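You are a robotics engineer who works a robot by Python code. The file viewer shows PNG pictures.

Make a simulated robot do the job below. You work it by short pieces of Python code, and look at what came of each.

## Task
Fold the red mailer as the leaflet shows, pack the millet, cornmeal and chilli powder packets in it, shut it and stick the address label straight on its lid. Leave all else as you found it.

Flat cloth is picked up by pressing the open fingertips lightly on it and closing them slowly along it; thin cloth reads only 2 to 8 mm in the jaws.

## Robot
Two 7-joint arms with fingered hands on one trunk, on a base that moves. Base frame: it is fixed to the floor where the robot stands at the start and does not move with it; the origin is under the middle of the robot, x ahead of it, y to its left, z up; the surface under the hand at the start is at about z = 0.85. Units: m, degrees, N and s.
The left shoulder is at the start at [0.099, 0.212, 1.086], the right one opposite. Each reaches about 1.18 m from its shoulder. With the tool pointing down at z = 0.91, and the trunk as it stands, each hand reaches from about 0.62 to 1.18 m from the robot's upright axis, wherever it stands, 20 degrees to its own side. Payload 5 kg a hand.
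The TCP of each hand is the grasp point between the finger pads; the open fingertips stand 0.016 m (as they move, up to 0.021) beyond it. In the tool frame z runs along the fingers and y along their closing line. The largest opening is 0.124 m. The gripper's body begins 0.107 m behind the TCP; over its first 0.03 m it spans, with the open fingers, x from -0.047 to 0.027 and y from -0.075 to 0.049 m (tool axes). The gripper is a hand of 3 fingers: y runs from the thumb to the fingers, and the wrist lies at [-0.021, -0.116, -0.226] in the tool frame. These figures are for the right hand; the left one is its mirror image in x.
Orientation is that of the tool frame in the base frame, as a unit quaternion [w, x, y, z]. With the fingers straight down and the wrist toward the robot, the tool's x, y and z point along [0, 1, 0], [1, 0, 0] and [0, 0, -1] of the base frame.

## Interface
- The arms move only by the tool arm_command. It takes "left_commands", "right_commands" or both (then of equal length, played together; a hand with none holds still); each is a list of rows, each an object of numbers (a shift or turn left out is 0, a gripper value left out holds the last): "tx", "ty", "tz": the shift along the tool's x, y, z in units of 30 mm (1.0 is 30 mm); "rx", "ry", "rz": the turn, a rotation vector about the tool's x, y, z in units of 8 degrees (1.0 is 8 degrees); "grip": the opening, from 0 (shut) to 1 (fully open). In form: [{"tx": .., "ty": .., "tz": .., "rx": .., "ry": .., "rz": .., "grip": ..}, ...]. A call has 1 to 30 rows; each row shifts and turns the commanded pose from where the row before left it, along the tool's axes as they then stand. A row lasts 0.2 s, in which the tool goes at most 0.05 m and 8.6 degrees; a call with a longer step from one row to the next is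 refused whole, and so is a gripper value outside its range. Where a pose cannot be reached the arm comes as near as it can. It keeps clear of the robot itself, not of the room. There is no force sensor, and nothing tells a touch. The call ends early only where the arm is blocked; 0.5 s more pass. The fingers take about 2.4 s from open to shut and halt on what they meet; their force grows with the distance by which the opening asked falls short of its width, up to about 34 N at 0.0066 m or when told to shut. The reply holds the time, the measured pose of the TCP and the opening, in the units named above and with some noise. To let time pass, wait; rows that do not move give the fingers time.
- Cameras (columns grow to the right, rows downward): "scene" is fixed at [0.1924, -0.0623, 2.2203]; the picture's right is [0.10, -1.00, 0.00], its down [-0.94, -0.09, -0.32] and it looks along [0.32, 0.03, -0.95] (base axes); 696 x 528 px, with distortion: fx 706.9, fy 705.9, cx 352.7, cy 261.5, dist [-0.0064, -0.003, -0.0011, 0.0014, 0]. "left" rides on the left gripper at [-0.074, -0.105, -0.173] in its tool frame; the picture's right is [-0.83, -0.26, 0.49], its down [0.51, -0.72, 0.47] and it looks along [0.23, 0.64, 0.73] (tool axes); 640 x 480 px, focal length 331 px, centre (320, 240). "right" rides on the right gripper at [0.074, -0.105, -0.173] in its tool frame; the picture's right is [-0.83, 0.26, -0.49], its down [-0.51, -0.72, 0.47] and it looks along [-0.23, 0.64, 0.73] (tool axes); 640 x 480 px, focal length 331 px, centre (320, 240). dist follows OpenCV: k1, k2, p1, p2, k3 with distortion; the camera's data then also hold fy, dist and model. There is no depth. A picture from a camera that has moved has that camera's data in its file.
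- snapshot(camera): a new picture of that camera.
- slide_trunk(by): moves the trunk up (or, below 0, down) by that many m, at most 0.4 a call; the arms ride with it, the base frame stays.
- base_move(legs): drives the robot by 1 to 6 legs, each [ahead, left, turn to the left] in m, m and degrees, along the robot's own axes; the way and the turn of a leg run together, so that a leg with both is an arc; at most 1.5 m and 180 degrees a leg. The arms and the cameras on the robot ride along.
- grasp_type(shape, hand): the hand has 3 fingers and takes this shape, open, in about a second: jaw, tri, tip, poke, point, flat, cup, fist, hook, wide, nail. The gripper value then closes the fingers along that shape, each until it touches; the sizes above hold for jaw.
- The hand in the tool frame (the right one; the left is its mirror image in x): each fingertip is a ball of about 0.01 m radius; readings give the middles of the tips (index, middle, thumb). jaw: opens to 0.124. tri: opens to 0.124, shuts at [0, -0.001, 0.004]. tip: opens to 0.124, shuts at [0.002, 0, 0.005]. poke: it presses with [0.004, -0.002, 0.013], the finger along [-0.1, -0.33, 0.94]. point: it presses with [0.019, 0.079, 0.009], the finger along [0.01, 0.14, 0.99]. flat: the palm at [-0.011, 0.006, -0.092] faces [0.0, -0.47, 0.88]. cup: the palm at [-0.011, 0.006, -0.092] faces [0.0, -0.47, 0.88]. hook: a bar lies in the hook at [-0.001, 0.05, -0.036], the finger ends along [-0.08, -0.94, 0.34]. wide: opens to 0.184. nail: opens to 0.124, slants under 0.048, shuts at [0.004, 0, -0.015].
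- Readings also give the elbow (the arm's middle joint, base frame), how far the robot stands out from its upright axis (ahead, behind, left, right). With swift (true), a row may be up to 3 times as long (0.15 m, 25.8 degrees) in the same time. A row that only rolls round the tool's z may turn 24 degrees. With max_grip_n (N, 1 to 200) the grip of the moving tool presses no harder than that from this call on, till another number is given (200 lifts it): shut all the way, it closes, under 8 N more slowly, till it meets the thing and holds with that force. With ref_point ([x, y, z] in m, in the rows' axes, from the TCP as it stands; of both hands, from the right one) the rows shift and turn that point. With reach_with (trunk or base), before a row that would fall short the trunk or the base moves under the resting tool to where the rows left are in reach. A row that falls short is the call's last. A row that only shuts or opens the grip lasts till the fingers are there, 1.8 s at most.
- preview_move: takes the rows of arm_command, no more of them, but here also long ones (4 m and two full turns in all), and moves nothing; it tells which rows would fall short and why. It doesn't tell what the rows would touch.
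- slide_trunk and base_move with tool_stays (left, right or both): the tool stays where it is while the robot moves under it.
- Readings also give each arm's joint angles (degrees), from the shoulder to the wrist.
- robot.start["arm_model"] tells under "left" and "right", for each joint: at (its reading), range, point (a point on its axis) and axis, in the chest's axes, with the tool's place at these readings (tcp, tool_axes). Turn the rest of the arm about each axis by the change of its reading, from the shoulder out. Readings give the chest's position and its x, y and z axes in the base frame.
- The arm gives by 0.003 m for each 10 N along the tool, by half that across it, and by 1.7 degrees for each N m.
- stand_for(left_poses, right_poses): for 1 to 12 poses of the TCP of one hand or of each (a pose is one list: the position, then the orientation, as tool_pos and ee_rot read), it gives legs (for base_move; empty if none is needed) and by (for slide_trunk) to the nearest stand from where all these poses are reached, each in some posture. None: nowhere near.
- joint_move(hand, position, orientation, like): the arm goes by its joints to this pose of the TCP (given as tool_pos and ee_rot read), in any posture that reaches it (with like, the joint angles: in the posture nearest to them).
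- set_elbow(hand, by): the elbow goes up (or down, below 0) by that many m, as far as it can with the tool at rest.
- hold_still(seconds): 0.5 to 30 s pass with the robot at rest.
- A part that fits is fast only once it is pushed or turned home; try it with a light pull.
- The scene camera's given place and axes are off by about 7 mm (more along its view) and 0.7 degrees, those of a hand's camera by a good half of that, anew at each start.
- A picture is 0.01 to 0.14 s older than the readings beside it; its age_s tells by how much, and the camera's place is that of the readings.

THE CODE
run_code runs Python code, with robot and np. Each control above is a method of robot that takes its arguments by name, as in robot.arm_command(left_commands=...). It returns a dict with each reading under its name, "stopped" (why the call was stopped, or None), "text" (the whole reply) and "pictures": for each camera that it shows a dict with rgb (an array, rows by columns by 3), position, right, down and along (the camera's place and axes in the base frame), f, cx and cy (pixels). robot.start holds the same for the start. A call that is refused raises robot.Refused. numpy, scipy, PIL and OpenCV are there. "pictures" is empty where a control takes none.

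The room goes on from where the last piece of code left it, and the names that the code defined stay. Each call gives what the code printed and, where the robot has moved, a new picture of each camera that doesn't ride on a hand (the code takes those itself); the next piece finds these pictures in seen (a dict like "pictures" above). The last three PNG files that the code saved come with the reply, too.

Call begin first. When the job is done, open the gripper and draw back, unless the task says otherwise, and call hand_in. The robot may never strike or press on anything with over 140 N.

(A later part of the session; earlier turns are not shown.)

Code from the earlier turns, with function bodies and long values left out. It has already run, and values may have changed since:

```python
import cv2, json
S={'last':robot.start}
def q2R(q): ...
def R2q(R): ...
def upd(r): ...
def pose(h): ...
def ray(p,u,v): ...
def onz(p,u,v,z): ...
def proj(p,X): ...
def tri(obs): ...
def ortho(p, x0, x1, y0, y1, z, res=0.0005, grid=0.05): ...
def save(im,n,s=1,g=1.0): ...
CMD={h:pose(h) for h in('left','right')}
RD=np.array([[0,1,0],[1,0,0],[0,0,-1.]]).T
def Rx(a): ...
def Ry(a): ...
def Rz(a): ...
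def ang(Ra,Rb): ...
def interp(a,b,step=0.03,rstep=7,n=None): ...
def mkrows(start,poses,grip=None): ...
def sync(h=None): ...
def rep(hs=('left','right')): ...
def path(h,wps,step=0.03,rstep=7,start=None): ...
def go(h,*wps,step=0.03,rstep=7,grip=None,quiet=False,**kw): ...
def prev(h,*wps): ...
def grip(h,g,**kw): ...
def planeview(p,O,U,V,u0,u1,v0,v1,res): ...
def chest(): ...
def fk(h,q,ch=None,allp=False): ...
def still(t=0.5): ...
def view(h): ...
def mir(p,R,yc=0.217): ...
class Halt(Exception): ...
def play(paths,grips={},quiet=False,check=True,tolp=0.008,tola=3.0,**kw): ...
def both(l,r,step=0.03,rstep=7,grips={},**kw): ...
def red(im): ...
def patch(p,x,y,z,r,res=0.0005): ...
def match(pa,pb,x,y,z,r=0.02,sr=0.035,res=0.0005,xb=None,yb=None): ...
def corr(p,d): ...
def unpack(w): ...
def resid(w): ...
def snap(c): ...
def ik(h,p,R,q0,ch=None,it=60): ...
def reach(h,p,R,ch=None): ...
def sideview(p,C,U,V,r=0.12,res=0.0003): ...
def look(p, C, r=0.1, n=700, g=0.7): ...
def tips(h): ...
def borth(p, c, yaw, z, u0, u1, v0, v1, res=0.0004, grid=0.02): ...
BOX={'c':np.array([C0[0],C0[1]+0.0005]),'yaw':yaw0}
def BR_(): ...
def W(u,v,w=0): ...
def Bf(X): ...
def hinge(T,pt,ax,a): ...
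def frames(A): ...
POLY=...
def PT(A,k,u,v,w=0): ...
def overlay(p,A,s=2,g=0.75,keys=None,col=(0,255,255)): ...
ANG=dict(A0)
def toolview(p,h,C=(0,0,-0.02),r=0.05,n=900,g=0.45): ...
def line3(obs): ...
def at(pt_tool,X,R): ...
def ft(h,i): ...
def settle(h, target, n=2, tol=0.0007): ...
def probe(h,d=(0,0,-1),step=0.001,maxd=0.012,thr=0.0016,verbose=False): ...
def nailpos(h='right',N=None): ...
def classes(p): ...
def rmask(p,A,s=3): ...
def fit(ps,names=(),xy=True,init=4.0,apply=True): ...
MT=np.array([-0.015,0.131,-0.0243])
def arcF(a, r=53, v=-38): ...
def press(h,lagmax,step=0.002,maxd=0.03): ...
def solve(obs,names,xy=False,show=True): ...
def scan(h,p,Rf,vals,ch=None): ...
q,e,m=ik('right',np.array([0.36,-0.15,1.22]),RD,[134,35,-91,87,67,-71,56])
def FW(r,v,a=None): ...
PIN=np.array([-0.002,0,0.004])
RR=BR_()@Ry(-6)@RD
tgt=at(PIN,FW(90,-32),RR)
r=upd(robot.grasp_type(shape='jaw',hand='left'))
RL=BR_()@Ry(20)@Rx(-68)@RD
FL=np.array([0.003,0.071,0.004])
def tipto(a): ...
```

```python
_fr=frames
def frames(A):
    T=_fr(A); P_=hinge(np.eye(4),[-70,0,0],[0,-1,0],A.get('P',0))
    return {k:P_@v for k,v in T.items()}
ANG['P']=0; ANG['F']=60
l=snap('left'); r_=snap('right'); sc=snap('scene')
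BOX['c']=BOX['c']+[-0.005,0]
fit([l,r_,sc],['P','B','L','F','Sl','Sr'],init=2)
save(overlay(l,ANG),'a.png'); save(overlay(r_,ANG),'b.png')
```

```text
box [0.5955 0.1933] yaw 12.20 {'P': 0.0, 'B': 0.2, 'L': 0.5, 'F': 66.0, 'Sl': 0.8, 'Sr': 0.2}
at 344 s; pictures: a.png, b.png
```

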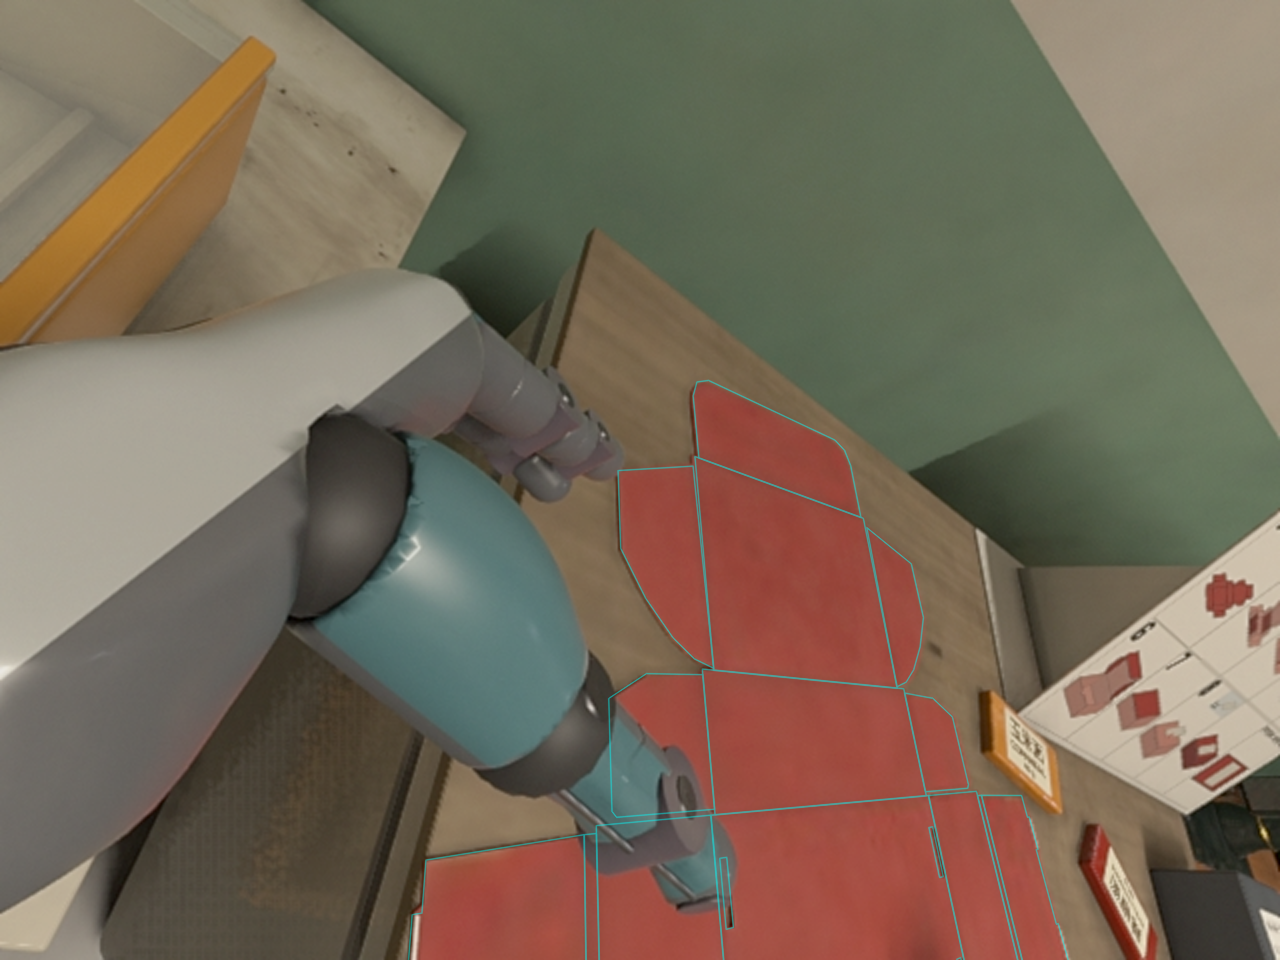

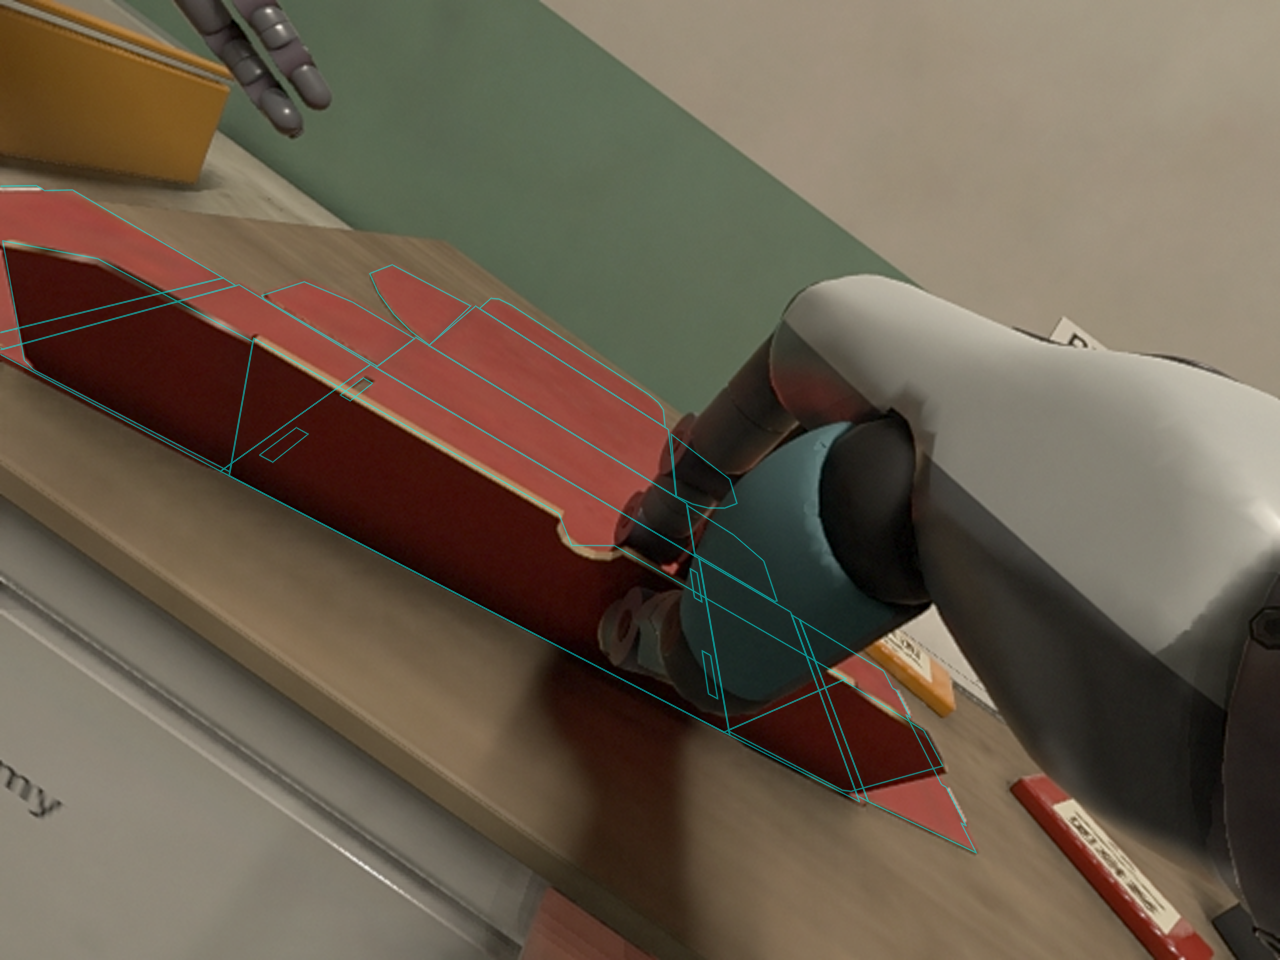

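```python
go('right',*[tipto(a) for a in (60,57,54,51,48)],step=0.004,rstep=4); still()
l=snap('left'); r_=snap('right'); sc=snap('scene'); ANG['F']=54
fit([l,r_,sc],['P','B','L','F','Sl','Sr'],init=2)
save(np.hstack([overlay(l,ANG,1.1),overlay(r_,ANG,1.1)]),'a.png')
```

```text
right pos [0.4956 0.1403 0.908 ] err [-2.9 -1.4  3.6] ang 0.3 open 0.002 t 345.6
box [0.587  0.1923] yaw 12.05 {'P': 0.0, 'B': 0.2, 'L': 0.0, 'F': 58.0, 'Sl': 0.2, 'Sr': 0.2}
at 346 s; pictures: scene, a.png
```

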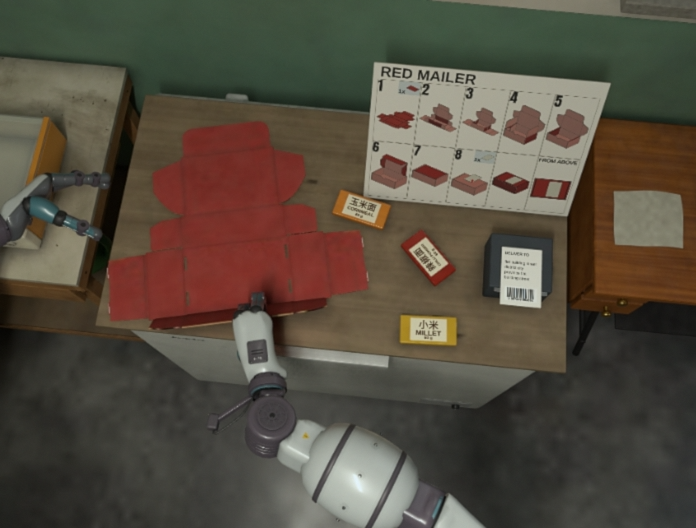

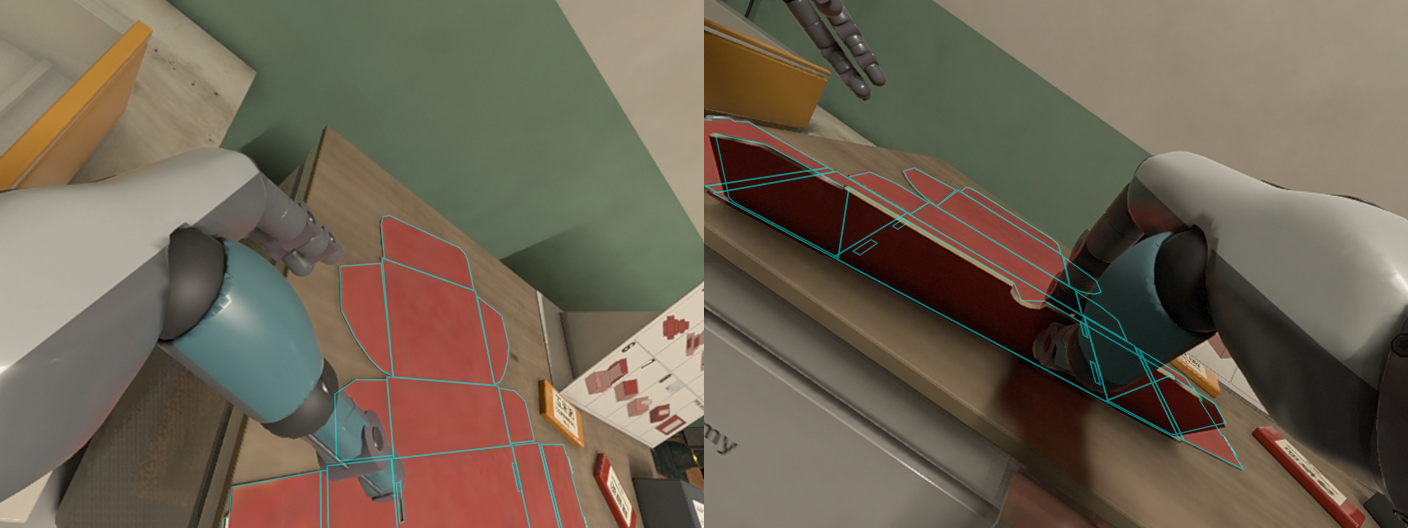

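```python
go('left',CMD['left'][0]+[-0.02,0.03,0.14])
go('right',*[tipto(a) for a in (56,62,68,74,80,85)],step=0.005,rstep=4); still()
ANG['F']=84;ANG['P']=0
for k in('B','L','Sl','Sr'):ANG[k]=0
fit([snap('right'),snap('scene')],['F'],init=2)
def carry(h,c,yaw,dz=0,step=0.008,rstep=2.5):
    p,R=CMD[h]; c0=np.r_[BOX['c'],0]; y0=BOX['yaw']; c1=np.r_[c,0]
    n=int(np.ceil(max(np.linalg.norm(c1-c0)/step,abs(yaw-y0)/rstep,1))); ps=[]
    for i in range(1,n+1):
        t=i/n; Rr=Rz((yaw-y0)*t); ps.append((c0+(c1-c0)*t+Rr@(p-c0)+[0,0,dz*min(1,3*t)],Rr@R))
    play({h:ps}); BOX['c']=np.array(c,float); BOX['yaw']=yaw
carry('right',[0.60,0.27],BOX['yaw']+2,dz=0.001)
carry('right',[0.625,0.305],27); still()
l=snap('left'); r_=snap('right'); sc=snap('scene'); fit([r_,sc],['F']); save(overlay(sc,ANG),'a.png')
```

```text
left pos [0.6531 0.4865 1.1017] err [-1.8 -1.1 -0.6] ang 0.2 open 0.1234 t 348.4
right pos [0.5192 0.1475 0.9186] err [-1.   0.1  0.8] ang 0.4 open 0.0002 t 351.3
box [0.5868 0.1916] yaw 11.45 {'F': 84.0}
right pos [0.535  0.2237 0.919 ] err [-0.   0.2  0.2] ang 0.2 open 0.0004 t 354.2
right pos [0.5731 0.2446 0.918 ] err [ 0.4  0.  -0.8] ang 0.5 open 0.0004 t 356.1
box [0.6295 0.3015] yaw 24.30 {'F': 69.0}
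at 357 s; pictures: scene, a.png
```

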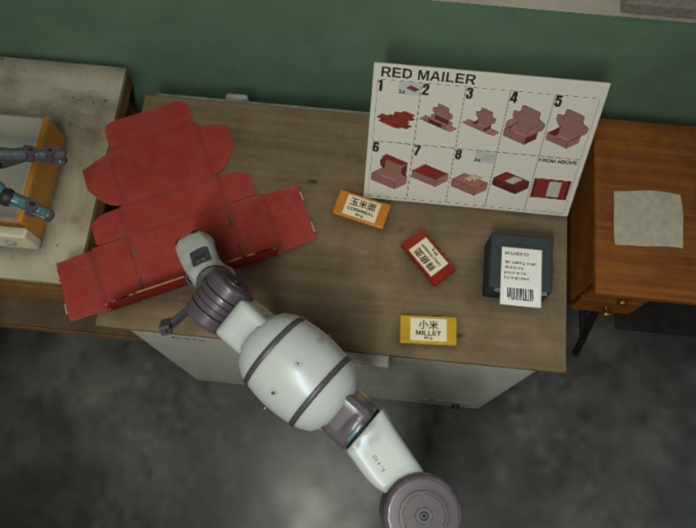

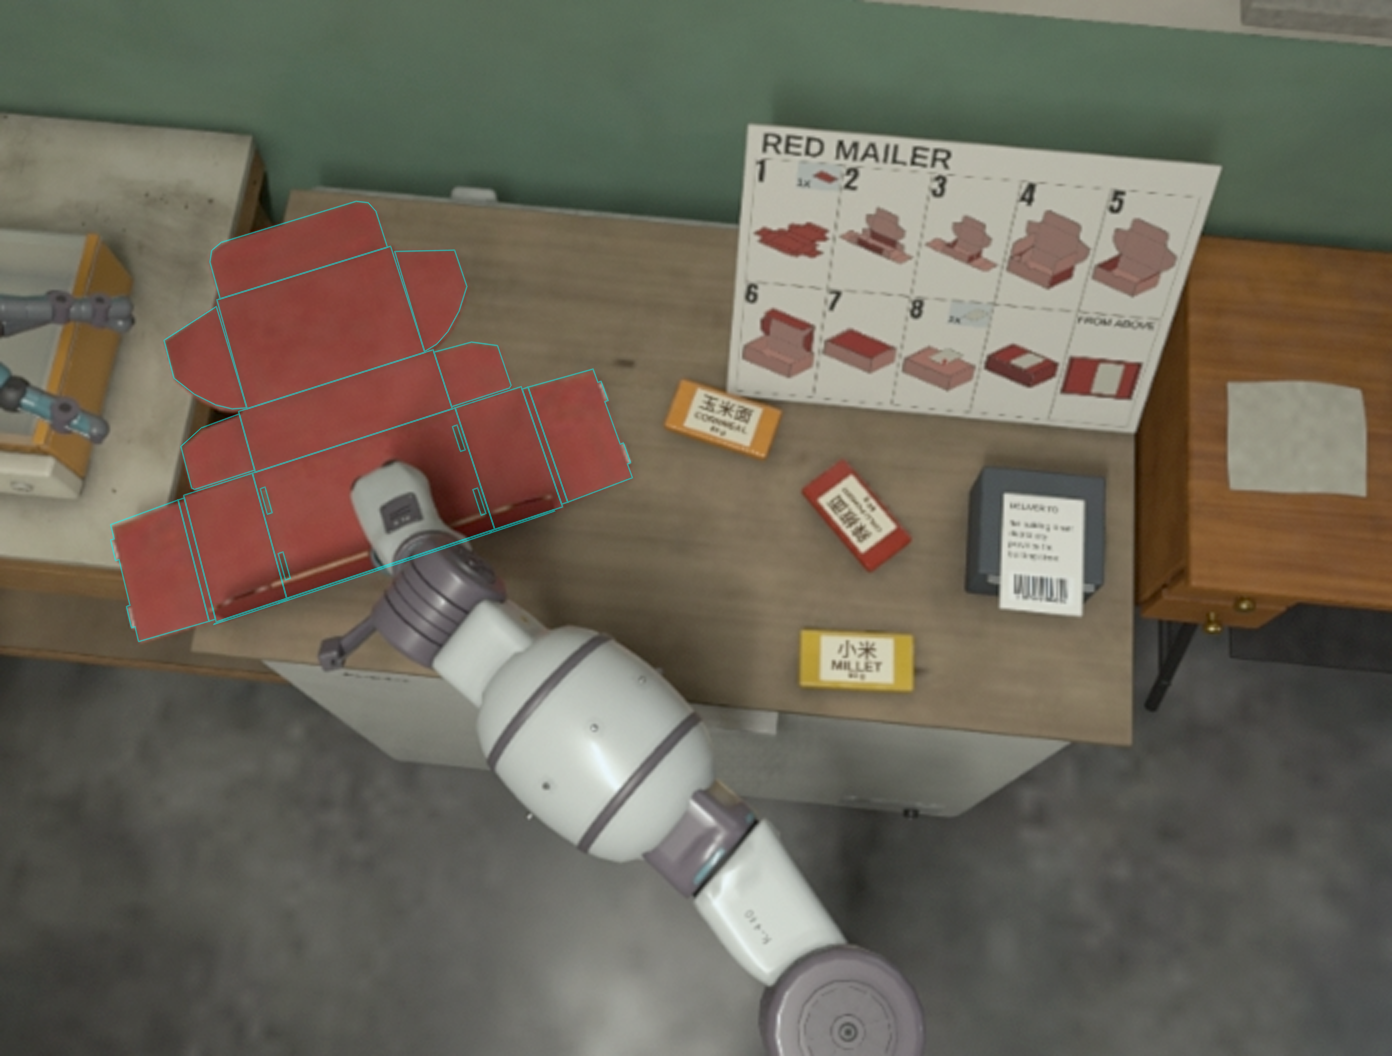

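```python
grip('right',0.3); go('right',CMD['right'][0]+[0,0,0.09]); sync()
r=upd(robot.grasp_type(shape='flat',hand='right'))
go('left',([0.55,0.50,1.10],Rz(25)@RD)); still()
l=snap('left'); sc=snap('scene'); r_=snap('right')
ANG['F']=84; fit([l,r_,sc],['Sl','Il'],init=2)
save(overlay(l,ANG),'a.png'); save(sc['rgb'][90:290,0:160],'b.png',5,0.8); save(overlay(r_,ANG),'c.png')
```

```text
right opening 0.0357 [[0.0088, 0.0277, 0.005], [-0.0157, 0.0285, 0.0044], [0.0004, -0.0286, 0.0047]]
right pos [0.5694 0.246  1.0107] err [-3.3  1.4  1.9] ang 0.4 open 0.0356 t 359.5
left pos [0.5496 0.4997 1.1006] err [-0.4 -0.3  0.6] ang 0.4 open 0.1234 t 363.6
box [0.63   0.3013] yaw 24.60 {'Sl': 0.0, 'Il': 0.5}
at 364 s; pictures: scene, a.png, b.png, c.png
```

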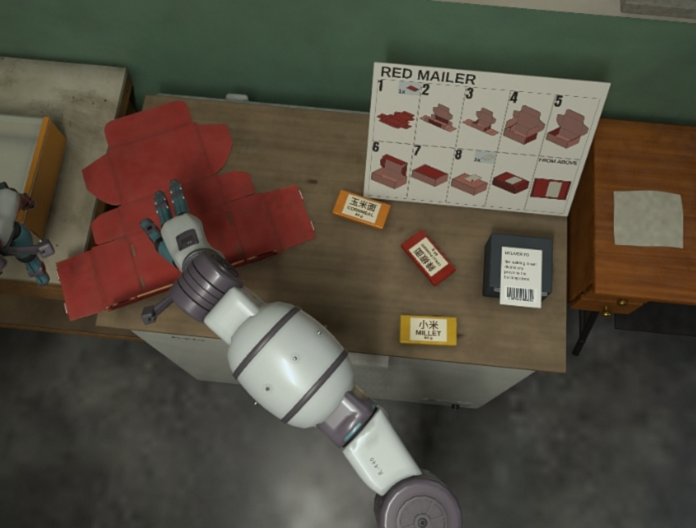

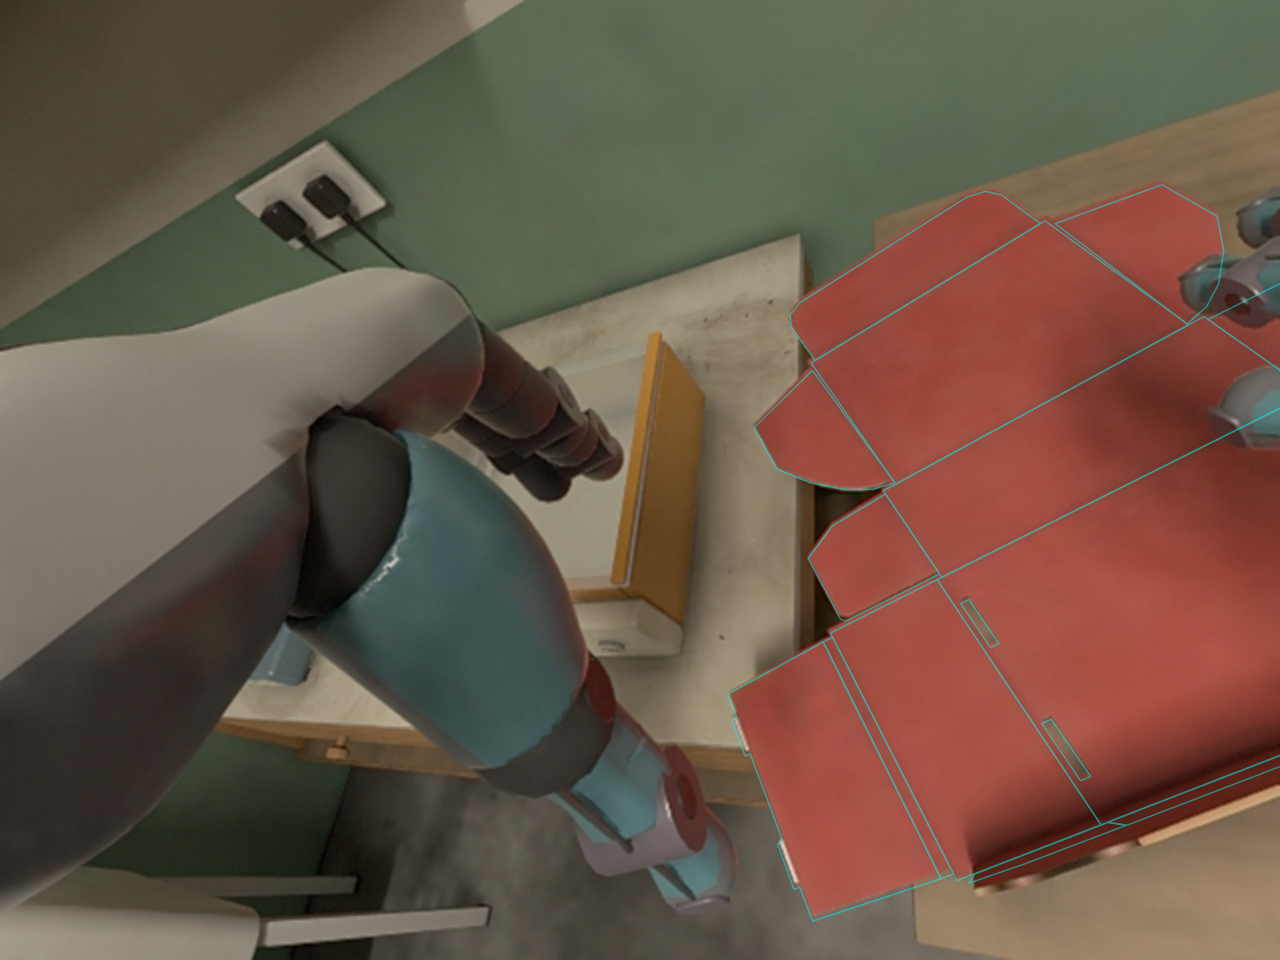

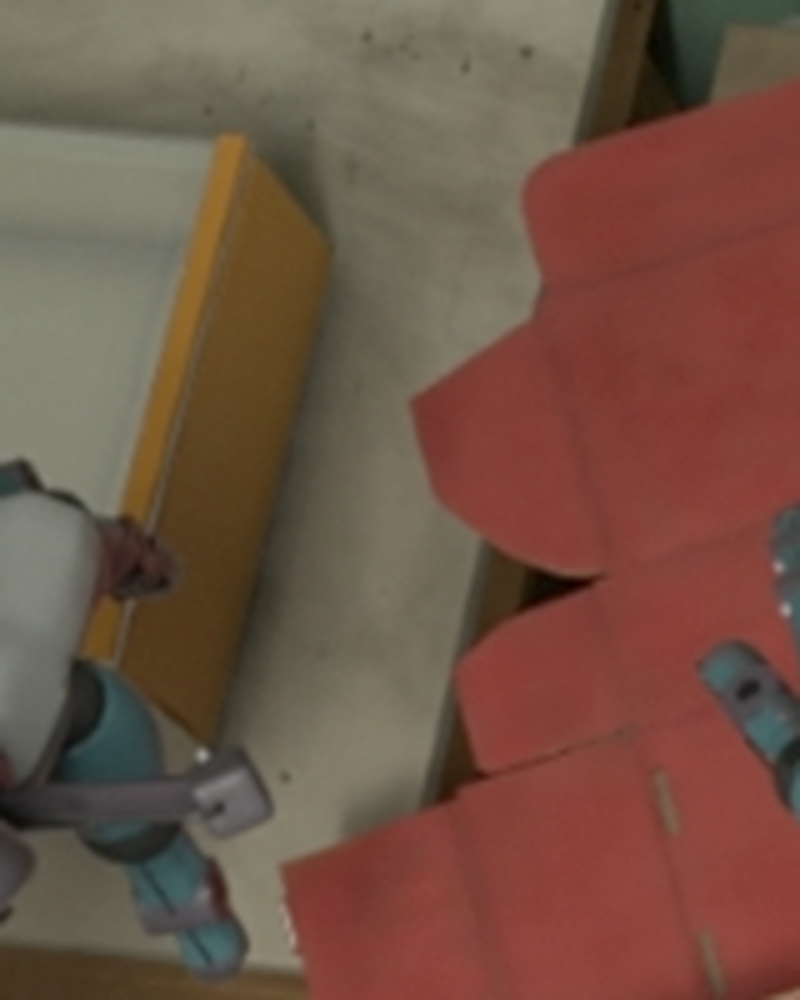

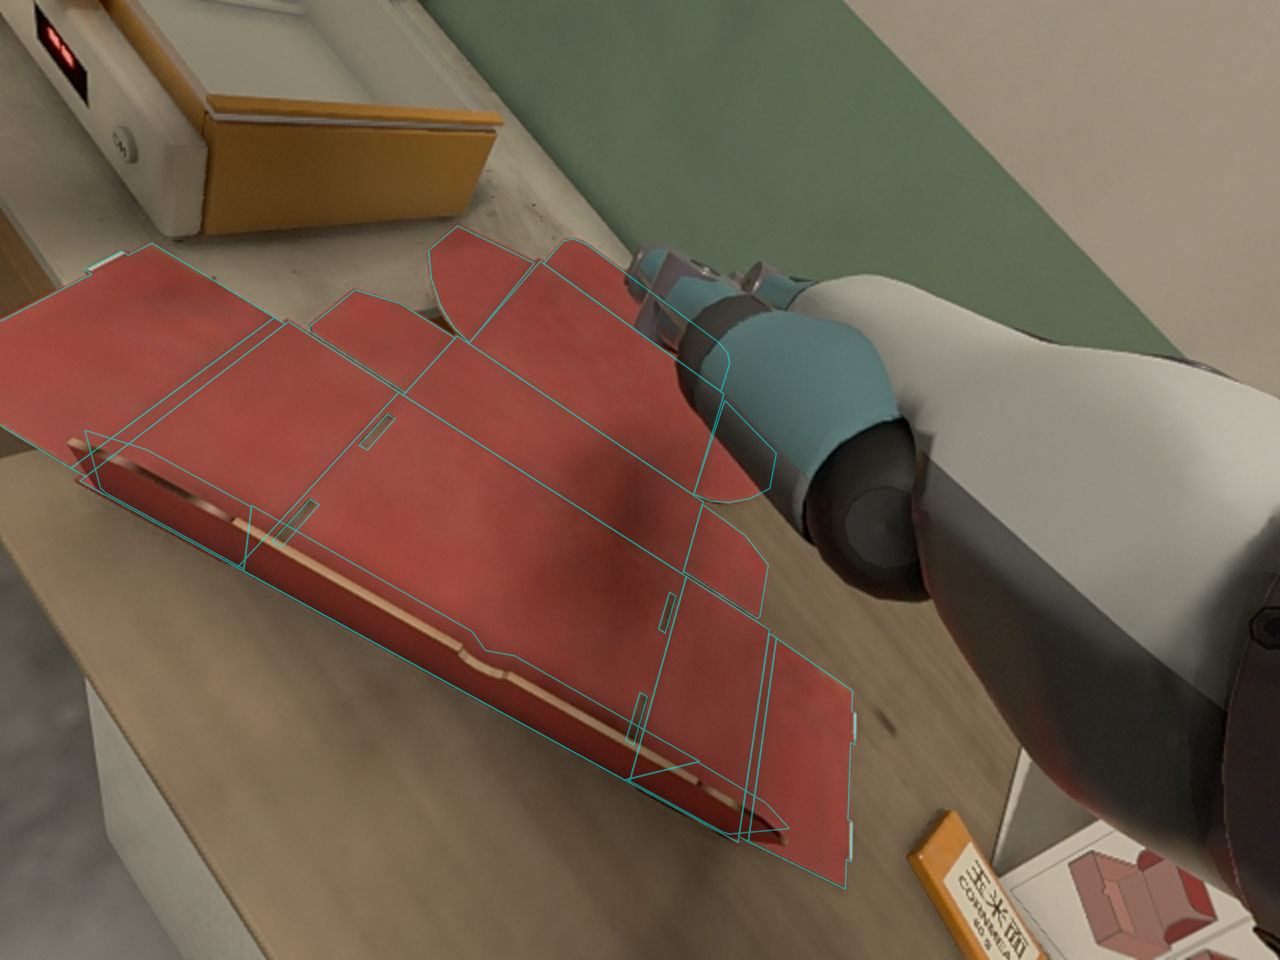

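```python
solve([(r_,'F',(-139.5,104.5),(117,260.5)),(r_,'F',(-139.5,-104.5),(349,391))],['F'])
print(tri([(l,330,166),(sc,49,117),(r_,251,58)]),tri([(l,313,292),(r_,104,52)]),tri([(l,341,327),(r_,93,118)]))
def handpts(h,shape='jaw',tipsT=None):
    # capsules (a,b,r) in the tool frame
    t=np.array(S['last'][h+'_fingertips'] if tipsT is None else tipsT,float).copy(); m=np.array([-1,1,1.]) if h=='left' else np.ones(3); t*=m
    mi=np.array([0.008,0.0375,-0.10]); mm=np.array([-0.015,0.04,-0.098]); tb=np.array([0.005,-0.04,-0.125]); hb=np.array([-0.003,-0.055,-0.1575]); wr=np.array([-0.021,-0.116,-0.226])
    C=[]
    def knee(a,b,l1,l2,side):
        d=np.linalg.norm(b-a); e=(b-a)/d
        if d>=l1+l2: return a+e*d*l1/(l1+l2)
        x=(l1*l1-l2*l2+d*d)/(2*d); n=side*np.cross([1,0,0.],e)*-1; n/=np.linalg.norm(n); return a+e*x+n*np.sqrt(max(l1*l1-x*x,0))
    for nm,a,b,l1,l2 in(('index',mi,t[0],0.061,0.049),('middle',mm,t[1],0.061,0.057)):
        k=knee(a,b,l1,l2*(1 if np.linalg.norm(b-a)>0.09 else 0.8),1); C+=[(nm+'1',a,k,0.011),(nm+'2',k,b,0.010)]
    k=knee(tb,t[2],0.062,0.072,-1); C+=[('thumb1',tb,k,0.019),('thumb2',k,t[2],0.0125)]
    C+=[('palm',mi,hb,0.017),('palm',mm,hb,0.017),('wrist',hb+[0,-0.03,-0.035],wr,0.048),('cam',np.array([0.074,-0.105,-0.173]),np.array([0.074,-0.11,-0.18]),0.025),('cam',np.array([0.074,-0.11,-0.18]),np.array([0,-0.09,-0.19]),0.012)]
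    return [(n,a*m,b*m,r) for n,a,b,r in C]
def balls(h,ps,tipsT=None):
    p,R=ps; X=[];r=[];N=[]
    for n,a,b,rr in handpts(h,tipsT=tipsT):
        for s in np.linspace(0,1,max(2,int(np.linalg.norm(b-a)/0.006))): X.append(p+R@(a+(b-a)*s)); r.append(rr); N.append(n)
    return np.array(X),np.array(r),N
def boxdist(X,lo,hi): return np.linalg.norm(np.maximum(np.maximum(np.array(lo)-X,X-np.array(hi)),0),axis=1)
OBST={'board':([0.456,-0.47,0.0],[0.975,0.448,0.8632]),'bench':([0.52,0.53,0],[1.1,1.8,0.78]),'incub':([0.61,0.645,0.78],[0.93,1.0,0.905]),'printer':([0.56,-0.425,0.86],[0.71,-0.28,0.937])}
def polydist(X,T,pl):
    q=((X-W(0,0))@BR_()*1000-T[:3,3])@T[:3,:3]; c=np.array(pl,np.float32)
    d=np.array([max(0,-cv2.pointPolygonTest(c,(float(a),float(b)),True)) for a,b in q[:,:2]]); return np.hypot(d,q[:,2])/1000
def clear(h,ps,A=None,tipsT=None,other=None,thr=0.02):
    X,r,N=balls(h,ps,tipsT); out={}
    for k,(lo,hi) in OBST.items():
        d=boxdist(X,lo,hi)-r; i=d.argmin(); out[k]=(d[i],N[i])
    # leaflet
    O_=np.array([0.777,-0.046,0.865]); Vv=np.array([0.148,0,0.261])/0.3; q=X-O_; a=np.clip(q@Vv,0,0.3); b=np.clip(-q[:,1],0,0.42); d=np.linalg.norm(q-a[:,None]*Vv-b[:,None]*np.array([0,-1,0]),axis=1)-r; out['leaflet']=(d.min(),N[d.argmin()])
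    T=frames({**ANG,**(A or {})})
    for k,pl in POLY.items():
        if '_' in k: continue
        d=polydist(X,T[k],pl)-r; i=d.argmin(); out[k]=(d[i],N[i])
    if other is not None:
        Y,s,M_=balls('left' if h=='right' else 'right',*other); d=np.linalg.norm(X[:,None]-Y[None],axis=2)-r[:,None]-s[None]; i,j=np.unravel_index(d.argmin(),d.shape); out['hand']=(d[i,j],N[i]+'/'+M_[j])
    return ' '.join('%s:%d(%s)'%(k,round(v[0]*1000),v[1]) for k,v in sorted(out.items(),key=lambda kv:kv[1][0]) if v[0]<thr or(k=='hand' and v[0]<0.05))
RH=BR_()@Rx(20)@Ry(5)@RD; HOLD=at(MT,W(25,-25,10),RH)
print('hold',reach('right',*HOLD),clear('right',HOLD),'|',clear('right',HOLD,dict(B=122,L=12)))
IL=ft('left',0); print(IL)
def RLb(p): return BR_()@Ry(p)@Rx(-70)@RD
for q_ in[(215,180,60),(215,178,-16),(215,130,-20),(215,82,-22)]:
    t=at(IL,W(*q_),RLb(22)); print(q_,reach('left',*t),clear('left',t,thr=0.04))
def arcB(a,r,v=80):
    ph=np.radians(a-np.degrees(np.arcsin(10/r))); return W(70+r*np.cos(ph),v,r*np.sin(ph))
for a,r,pp in[(10,140,22),(30,120,22),(50,105,22),(70,100,20),(90,100,15),(110,100,12),(124,100,10)]:
    t=at(IL,arcB(a,r),RLb(pp)); print(a,reach('left',*t),clear('left',t,dict(B=a),other=(HOLD,)))
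```

```text
{'F': 77.0} [0.63   0.3013] 24.6 res [ 0.3  0.5 -2.6 -1. ]
(array([0.8867, 0.6265, 0.8967]), [[-0.7, -0.5], [-0.6, 0.6], [1.0, 1.3]]) (array([0.6475, 0.6273, 0.8978]), [[-0.7, 1.5], [2.4, 0.6]]) (array([0.6303, 0.6234, 0.8046]), [[1.5, -2.6], [-4.2, -0.9]])
hold (array([118.,  26., -76.,  76.,  84., -61.,  28.]), np.float64(0.0), np.float64(49.2)) base:0(middle2) board:1(middle2) F:12(thumb1) | base:0(middle2) board:1(middle2) F:12(thumb1) L:18(index1)
[-0.0074  0.0663  0.0052]
(215, 180, 60) (array([112.,  46., -67.,  59., 107., -41.,  61.]), np.float64(0.0001), np.float64(57.5)) incub:20(middle1) Dl:38(middle2)
(215, 178, -16) (array([107.,  45., -66.,  57., 109., -37.,  55.]), np.float64(0.0001), np.float64(54.6)) incub:-17(palm) Dl:15(index2) BEl:22(thumb2) Sl:22(thumb2) Ml:23(thumb2) Il:23(thumb2) bench:37(middle2)
(215, 130, -20) (array([107.,  41., -67.,  55., 106., -36.,  57.]), np.float64(0.0001), np.float64(53.2)) Dl:-2(index2) incub:9(wrist) BEl:15(thumb2) board:18(thumb2) Sl:18(thumb2) B:29(thumb2) base:29(thumb2) L:30(index2) Ml:33(thumb2) bench:35(middle2) Il:36(thumb2)
(215, 82, -22) (array([108.,  36., -67.,  52., 103., -35.,  60.]), np.float64(0.0001), np.float64(50.2)) Dl:-10(index1) L:6(index2) board:7(index2) B:13(thumb2) base:16(thumb2) BEl:17(thumb2) Sl:22(thumb2) incub:25(wrist)
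10 (array([111.,  38., -68.,  55., 101., -36.,  64.]), np.float64(0.0001), np.float64(53.3)) Dl:-10(index2) L:-5(index2) board:9(middle2)
30 (array([113.,  42., -72.,  65.,  97., -35.,  75.]), np.float64(0.0001), np.float64(56.6)) Dl:-9(index2) L:-5(index2)
50 (array([115.,  46., -74.,  73.,  92., -35.,  84.]), np.float64(0.0001), np.float64(54.7)) Dl:-10(index1) L:-3(index2) B:17(middle2)
70 (array([117.,  49., -76.,  81.,  85., -33.,  92.]), np.float64(0.0001), np.float64(53.5)) Dl:-10(index1) L:-2(index2) B:8(middle2) BEl:14(middle2)
90 (array([117.,  52., -78.,  89.,  73., -30., 102.]), np.float64(0.0001), np.float64(53.5)) Dl:-10(index1) L:0(index2) B:2(middle2) BEl:10(middle2)
110 (array([115.,  54., -77.,  96.,  62., -29., 112.]), np.float64(0.0001), np.float64(47.8)) L:-6(middle2) Dl:-4(middle2) B:-1(middle2) BEl:6(middle2)
124 (array([112.,  55., -76., 100.,  53., -29., 118.]), np.float64(0.0001), np.float64(43.6)) L:-10(middle2) Dl:-8(middle2) B:-1(middle2) BEl:6(middle2)
at 364 s; pictures: none, as the robot has not moved
```

```python
OBST['incub']=([0.60,0.62,0.78],[0.90,1.0,0.903])
for pp in(28,35):
  for q_ in[(163,168,50),(163,168,-18),(180,135,-20),(195,105,-22),(205,84,-22),(205,82,10)]:
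    t=at(IL,W(*q_),RLb(pp)); print(pp,q_,reach('left',*t)[1:],clear('left',t,thr=0.04))
```

```text
28 (163, 168, 50) (np.float64(0.0001), np.float64(57.6)) incub:20(middle1) BEl:35(middle2) Dl:37(middle2)
28 (163, 168, -18) (np.float64(0.0001), np.float64(58.2)) incub:-15(palm) Dl:23(index2) BEl:29(index2) Sl:30(thumb2) Ml:30(thumb2) Il:32(thumb2) bench:35(middle2) board:38(thumb2)
28 (180, 135, -20) (np.float64(0.0001), np.float64(59.3)) Dl:4(index2) incub:6(palm) Sl:28(thumb2) board:29(thumb2) BEl:32(thumb2) L:34(index2) bench:38(middle2) Ml:38(thumb2) base:40(thumb2) Il:40(thumb2)
28 (195, 105, -22) (np.float64(0.0001), np.float64(54.6)) Dl:-10(index1) L:14(index2) incub:16(wrist) board:20(index2) Sl:26(thumb2) base:26(thumb2) BEl:26(thumb2) B:27(thumb2)
28 (205, 84, -22) (np.float64(0.0001), np.float64(50.1)) Dl:-10(index1) board:5(index2) L:7(index2) incub:20(wrist) B:26(thumb2) base:27(thumb2) BEl:29(thumb2) Sl:31(thumb2)
28 (205, 82, 10) (np.float64(0.0001), np.float64(51.1)) Dl:-9(middle2) L:-1(middle2) board:7(index2)
35 (163, 168, 50) (np.float64(0.0001), np.float64(56.6)) incub:20(middle1) BEl:34(middle2) Dl:38(middle2)
35 (163, 168, -18) (np.float64(0.0001), np.float64(56.7)) incub:-16(palm) Dl:23(index2) BEl:29(index2) bench:36(middle2)
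35 (180, 135, -20) (np.float64(0.0001), np.float64(56.1)) Dl:4(index2) incub:5(palm) L:34(index2) BEl:38(index2) bench:38(middle2)
35 (195, 105, -22) (np.float64(0.0001), np.float64(49.8)) Dl:-9(index1) L:14(index2) board:20(index2) incub:25(palm)
35 (205, 84, -22) (np.float64(0.0001), np.float64(44.8)) Dl:-9(index1) board:5(index2) L:7(index2) incub:29(wrist)
35 (205, 82, 10) (np.float64(0.0001), np.float64(45.6)) Dl:-10(middle1) L:-1(middle2) board:7(index2)
at 364 s; pictures: none, as the robot has not moved
```

```python
def RLc(p,ro,yw=0): return BR_()@Rz(yw)@Ry(p)@Rx(ro)@RD
seq=[((160,165,60),(25,-35,10)),((160,165,-15),(25,-38,10)),((166,152,-28),(27,-48,12)),((178,130,-32),(28,-58,12)),((192,105,-30),(28,-65,8)),((205,86,-24),(28,-68,3)),((205,82,10),(26,-70,0))]
for q_,o in seq:
    t=at(IL,W(*q_),RLc(*o)); print(q_,reach('left',*t)[1:],clear('left',t,thr=0.04))
```

```text
(160, 165, 60) (np.float64(0.0001), np.float64(43.4)) 
(160, 165, -15) (np.float64(0.0001), np.float64(49.0)) incub:20(palm) Dl:21(index2) BEl:24(index2) Sl:30(thumb2) board:31(thumb2) Ml:39(thumb2)
(166, 152, -28) (np.float64(0.0001), np.float64(52.3)) Dl:18(index2) Sl:20(thumb2) incub:21(palm) board:21(thumb2) base:29(thumb2) BEl:30(index2) bench:30(middle2) B:39(thumb2)
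(178, 130, -32) (np.float64(0.0001), np.float64(55.2)) Dl:9(index2) Sl:17(thumb2) base:17(thumb2) board:18(thumb2) B:22(thumb2) BEl:22(thumb2) bench:32(middle2) incub:34(palm) L:37(index2)
(192, 105, -30) (np.float64(0.0001), np.float64(57.8)) Dl:-5(index1) base:19(thumb2) board:19(index2) B:19(thumb2) BEl:21(thumb2) L:21(index2) Sl:22(thumb2) incub:34(wrist) bench:37(middle2)
(205, 86, -24) (np.float64(0.0001), np.float64(52.3)) Dl:-9(index1) board:7(index2) L:9(index2) B:24(thumb2) base:25(thumb2) incub:27(wrist) BEl:29(thumb2) Sl:31(thumb2)
(205, 82, 10) (np.float64(0.0001), np.float64(52.3)) Dl:-9(middle2) L:0(middle2) board:7(index2)
at 364 s; pictures: none, as the robot has not moved
```

```python
still(); sync()
t=at(MT,W(25,-25,18),RH); go('right',(t[0]+[0,0,0.06],RH),t); settle('right',t); press('right',0.007)
t0=at(IL,W(150,170,140),RLc(25,-35,10)); go('left',t0,at(IL,W(*seq[0][0]),RLc(*seq[0][1]))); settle('left',CMD['left'])
go('left',*[at(IL,W(*q_),RLc(*o)) for q_,o in seq[1:]],step=0.008,rstep=4); still()
l=snap('left'); r_=snap('right'); sc=snap('scene'); ANG['B']=8; ANG['Dl']=15; fit([l,r_,sc],['B','L','Dl'],init=2)
save(overlay(l,ANG),'a.png'); save(overlay(r_,ANG),'b.png')
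```

```text
right pos [0.5355 0.2483 0.8748] err [ 0.6 -2.2 -0.3] ang 0.2 open 0.0001 t 366.5
right lags [-0.5, 1.3, 0.2, 0.0, 0.6, 2.1, 1.4, 2.2, 4.3, 5.8, 7.0] ang 2.0 tips [[12.6, 3.1, 23.9], [25.3, -23.9, 7.7], [-35.9, 24.3, 63.9]]
left pos [0.6514 0.4919 0.9511] err [-0.8  0.7 -0.9] ang 0.7 open 0.1234 t 379.5
left pos [0.7224 0.4426 0.9   ] err [-0.5  0.5  1.6] ang 0.5 open 0.1237 t 387.6
box [0.6352 0.3068] yaw 15.08 {'B': 11.8, 'L': 1.0, 'Dl': 18.5}
at 388 s; pictures: scene, a.png, b.png
```

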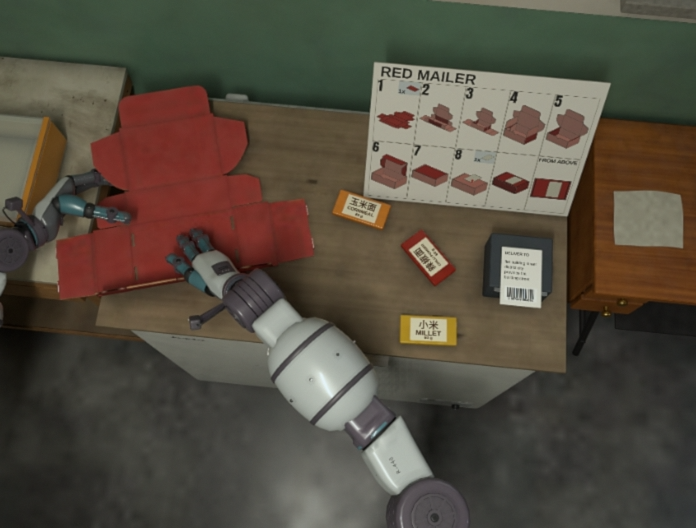

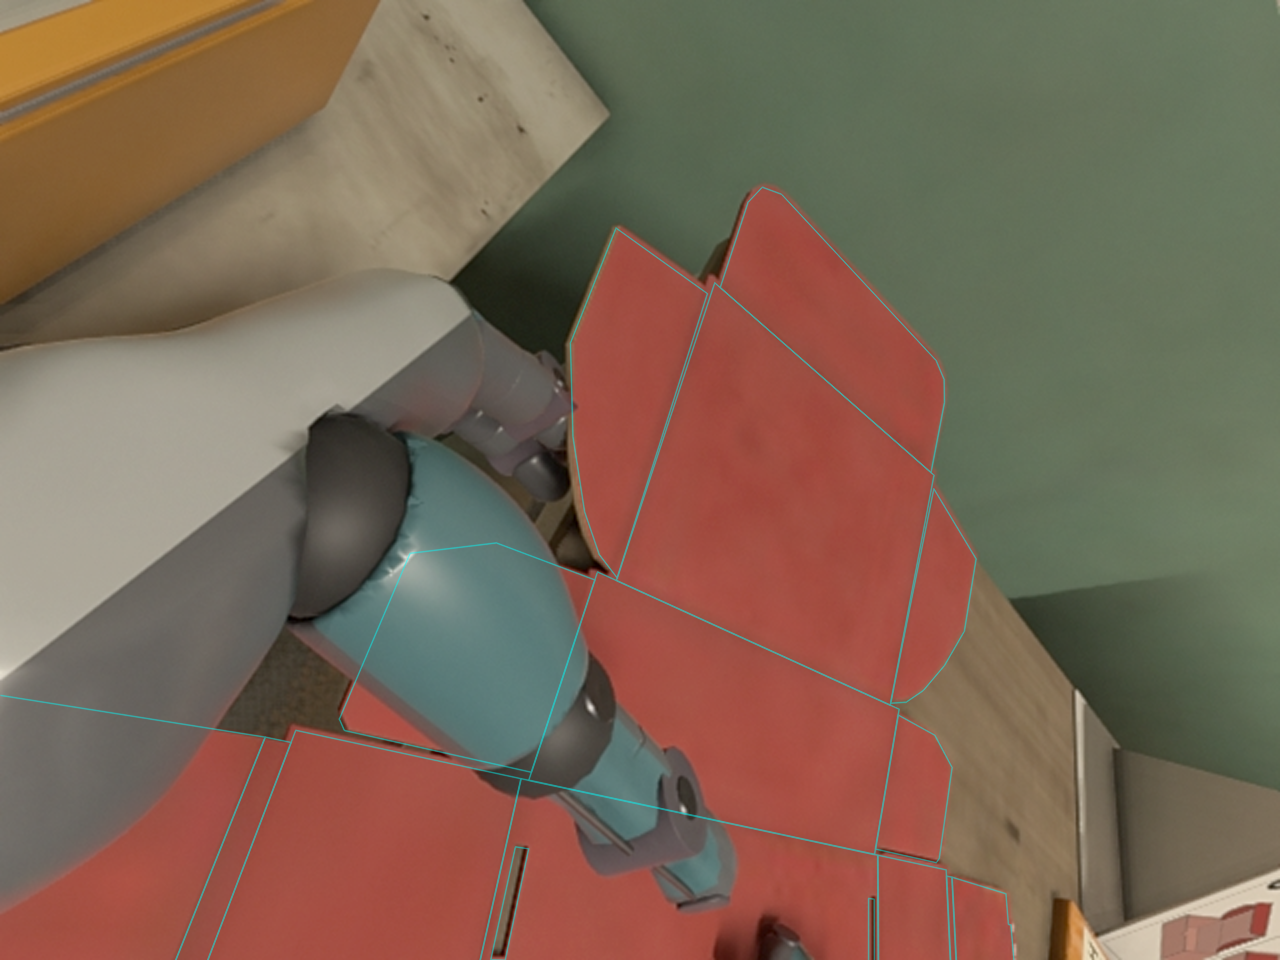

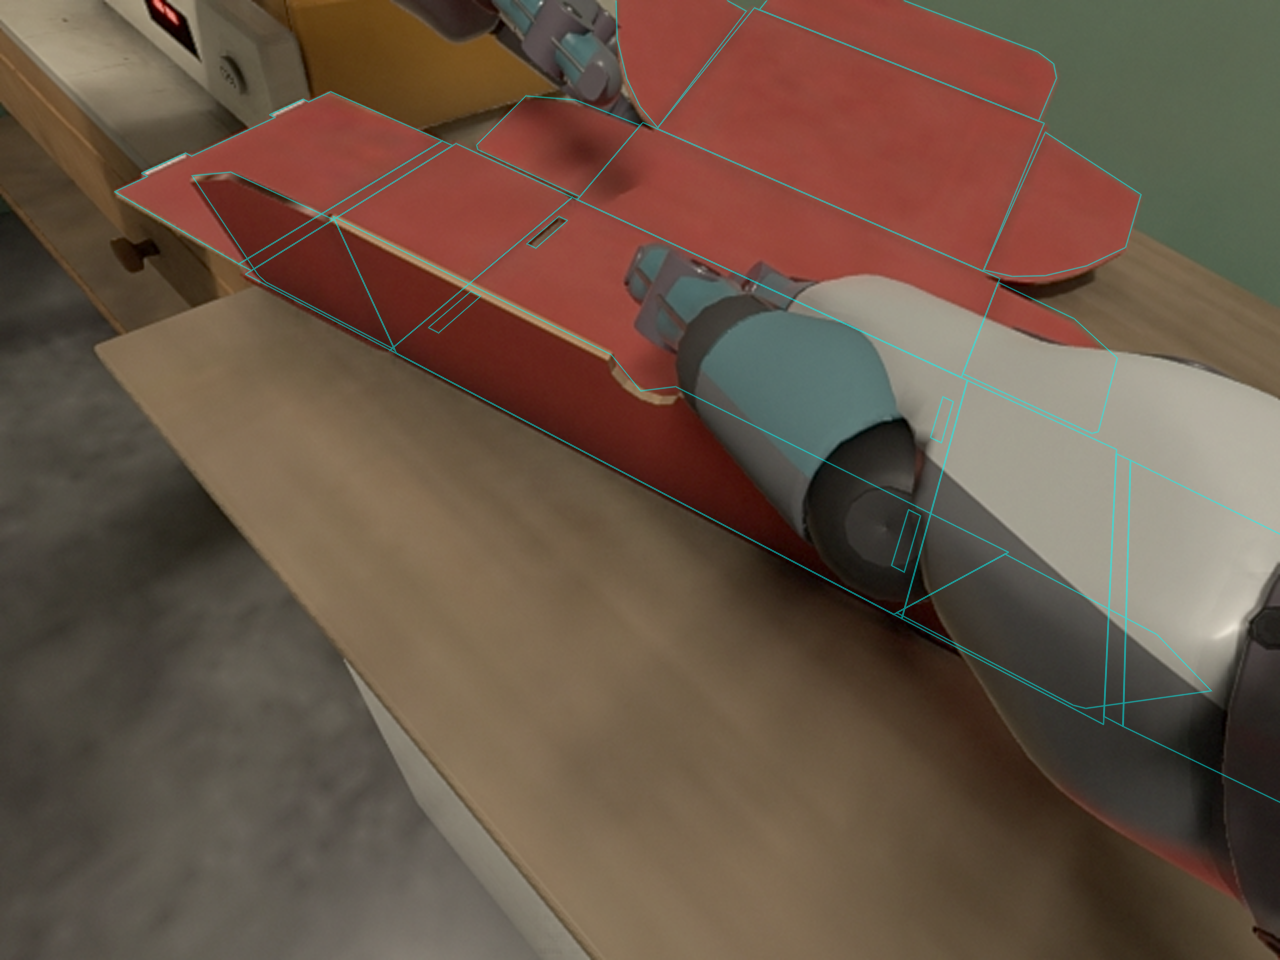

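```python
print(Bf(tips('left')),Bf(tips('right')))
ps=[at(IL,W(212,112,24),RLc(22,-80,4)),at(IL,W(200,108,48),RLc(20,-88,0)),at(IL,W(180,82,62),RLc(18,-90,-3))]
for t in ps: print(reach('left',*t)[1:],clear('left',t,thr=0.04))
go('left',*ps,step=0.006,rstep=3); still()
ANG['B']=33; ANG['Dl']=3
l=snap('left'); r_=snap('right'); sc=snap('scene'); fit([l,r_,sc],['B','L','Dl'],init=2)
save(overlay(l,ANG),'a.png')
```

```text
[[186.1484 112.3769   8.4875]
 [175.6388 117.648  -12.495 ]
 [ 54.5046  94.6267  66.0768]] [[  6.458    2.67    23.3658]
 [ 23.3501 -21.838    7.1602]
 [-45.07    15.8161  63.1033]]
(np.float64(0.0001), np.float64(42.2)) Dl:3(index2) L:10(index2) board:15(middle2) incub:16(wrist)
(np.float64(0.0001), np.float64(45.5)) Dl:-7(index1) L:4(middle2) incub:8(wrist) board:20(middle2)
(np.float64(0.0001), np.float64(49.4)) Dl:-9(middle2) L:4(middle2) incub:12(wrist) board:29(middle2) BEl:35(palm) B:36(middle2)
left pos [0.7209 0.425  0.9387] err [-1.8  0.8 -0.8] ang 0.7 open 0.1212 t 391.9
box [0.6347 0.3063] yaw 14.78 {'B': 37.0, 'L': 0.5, 'Dl': 10.0}
at 392 s; pictures: scene, a.png
```

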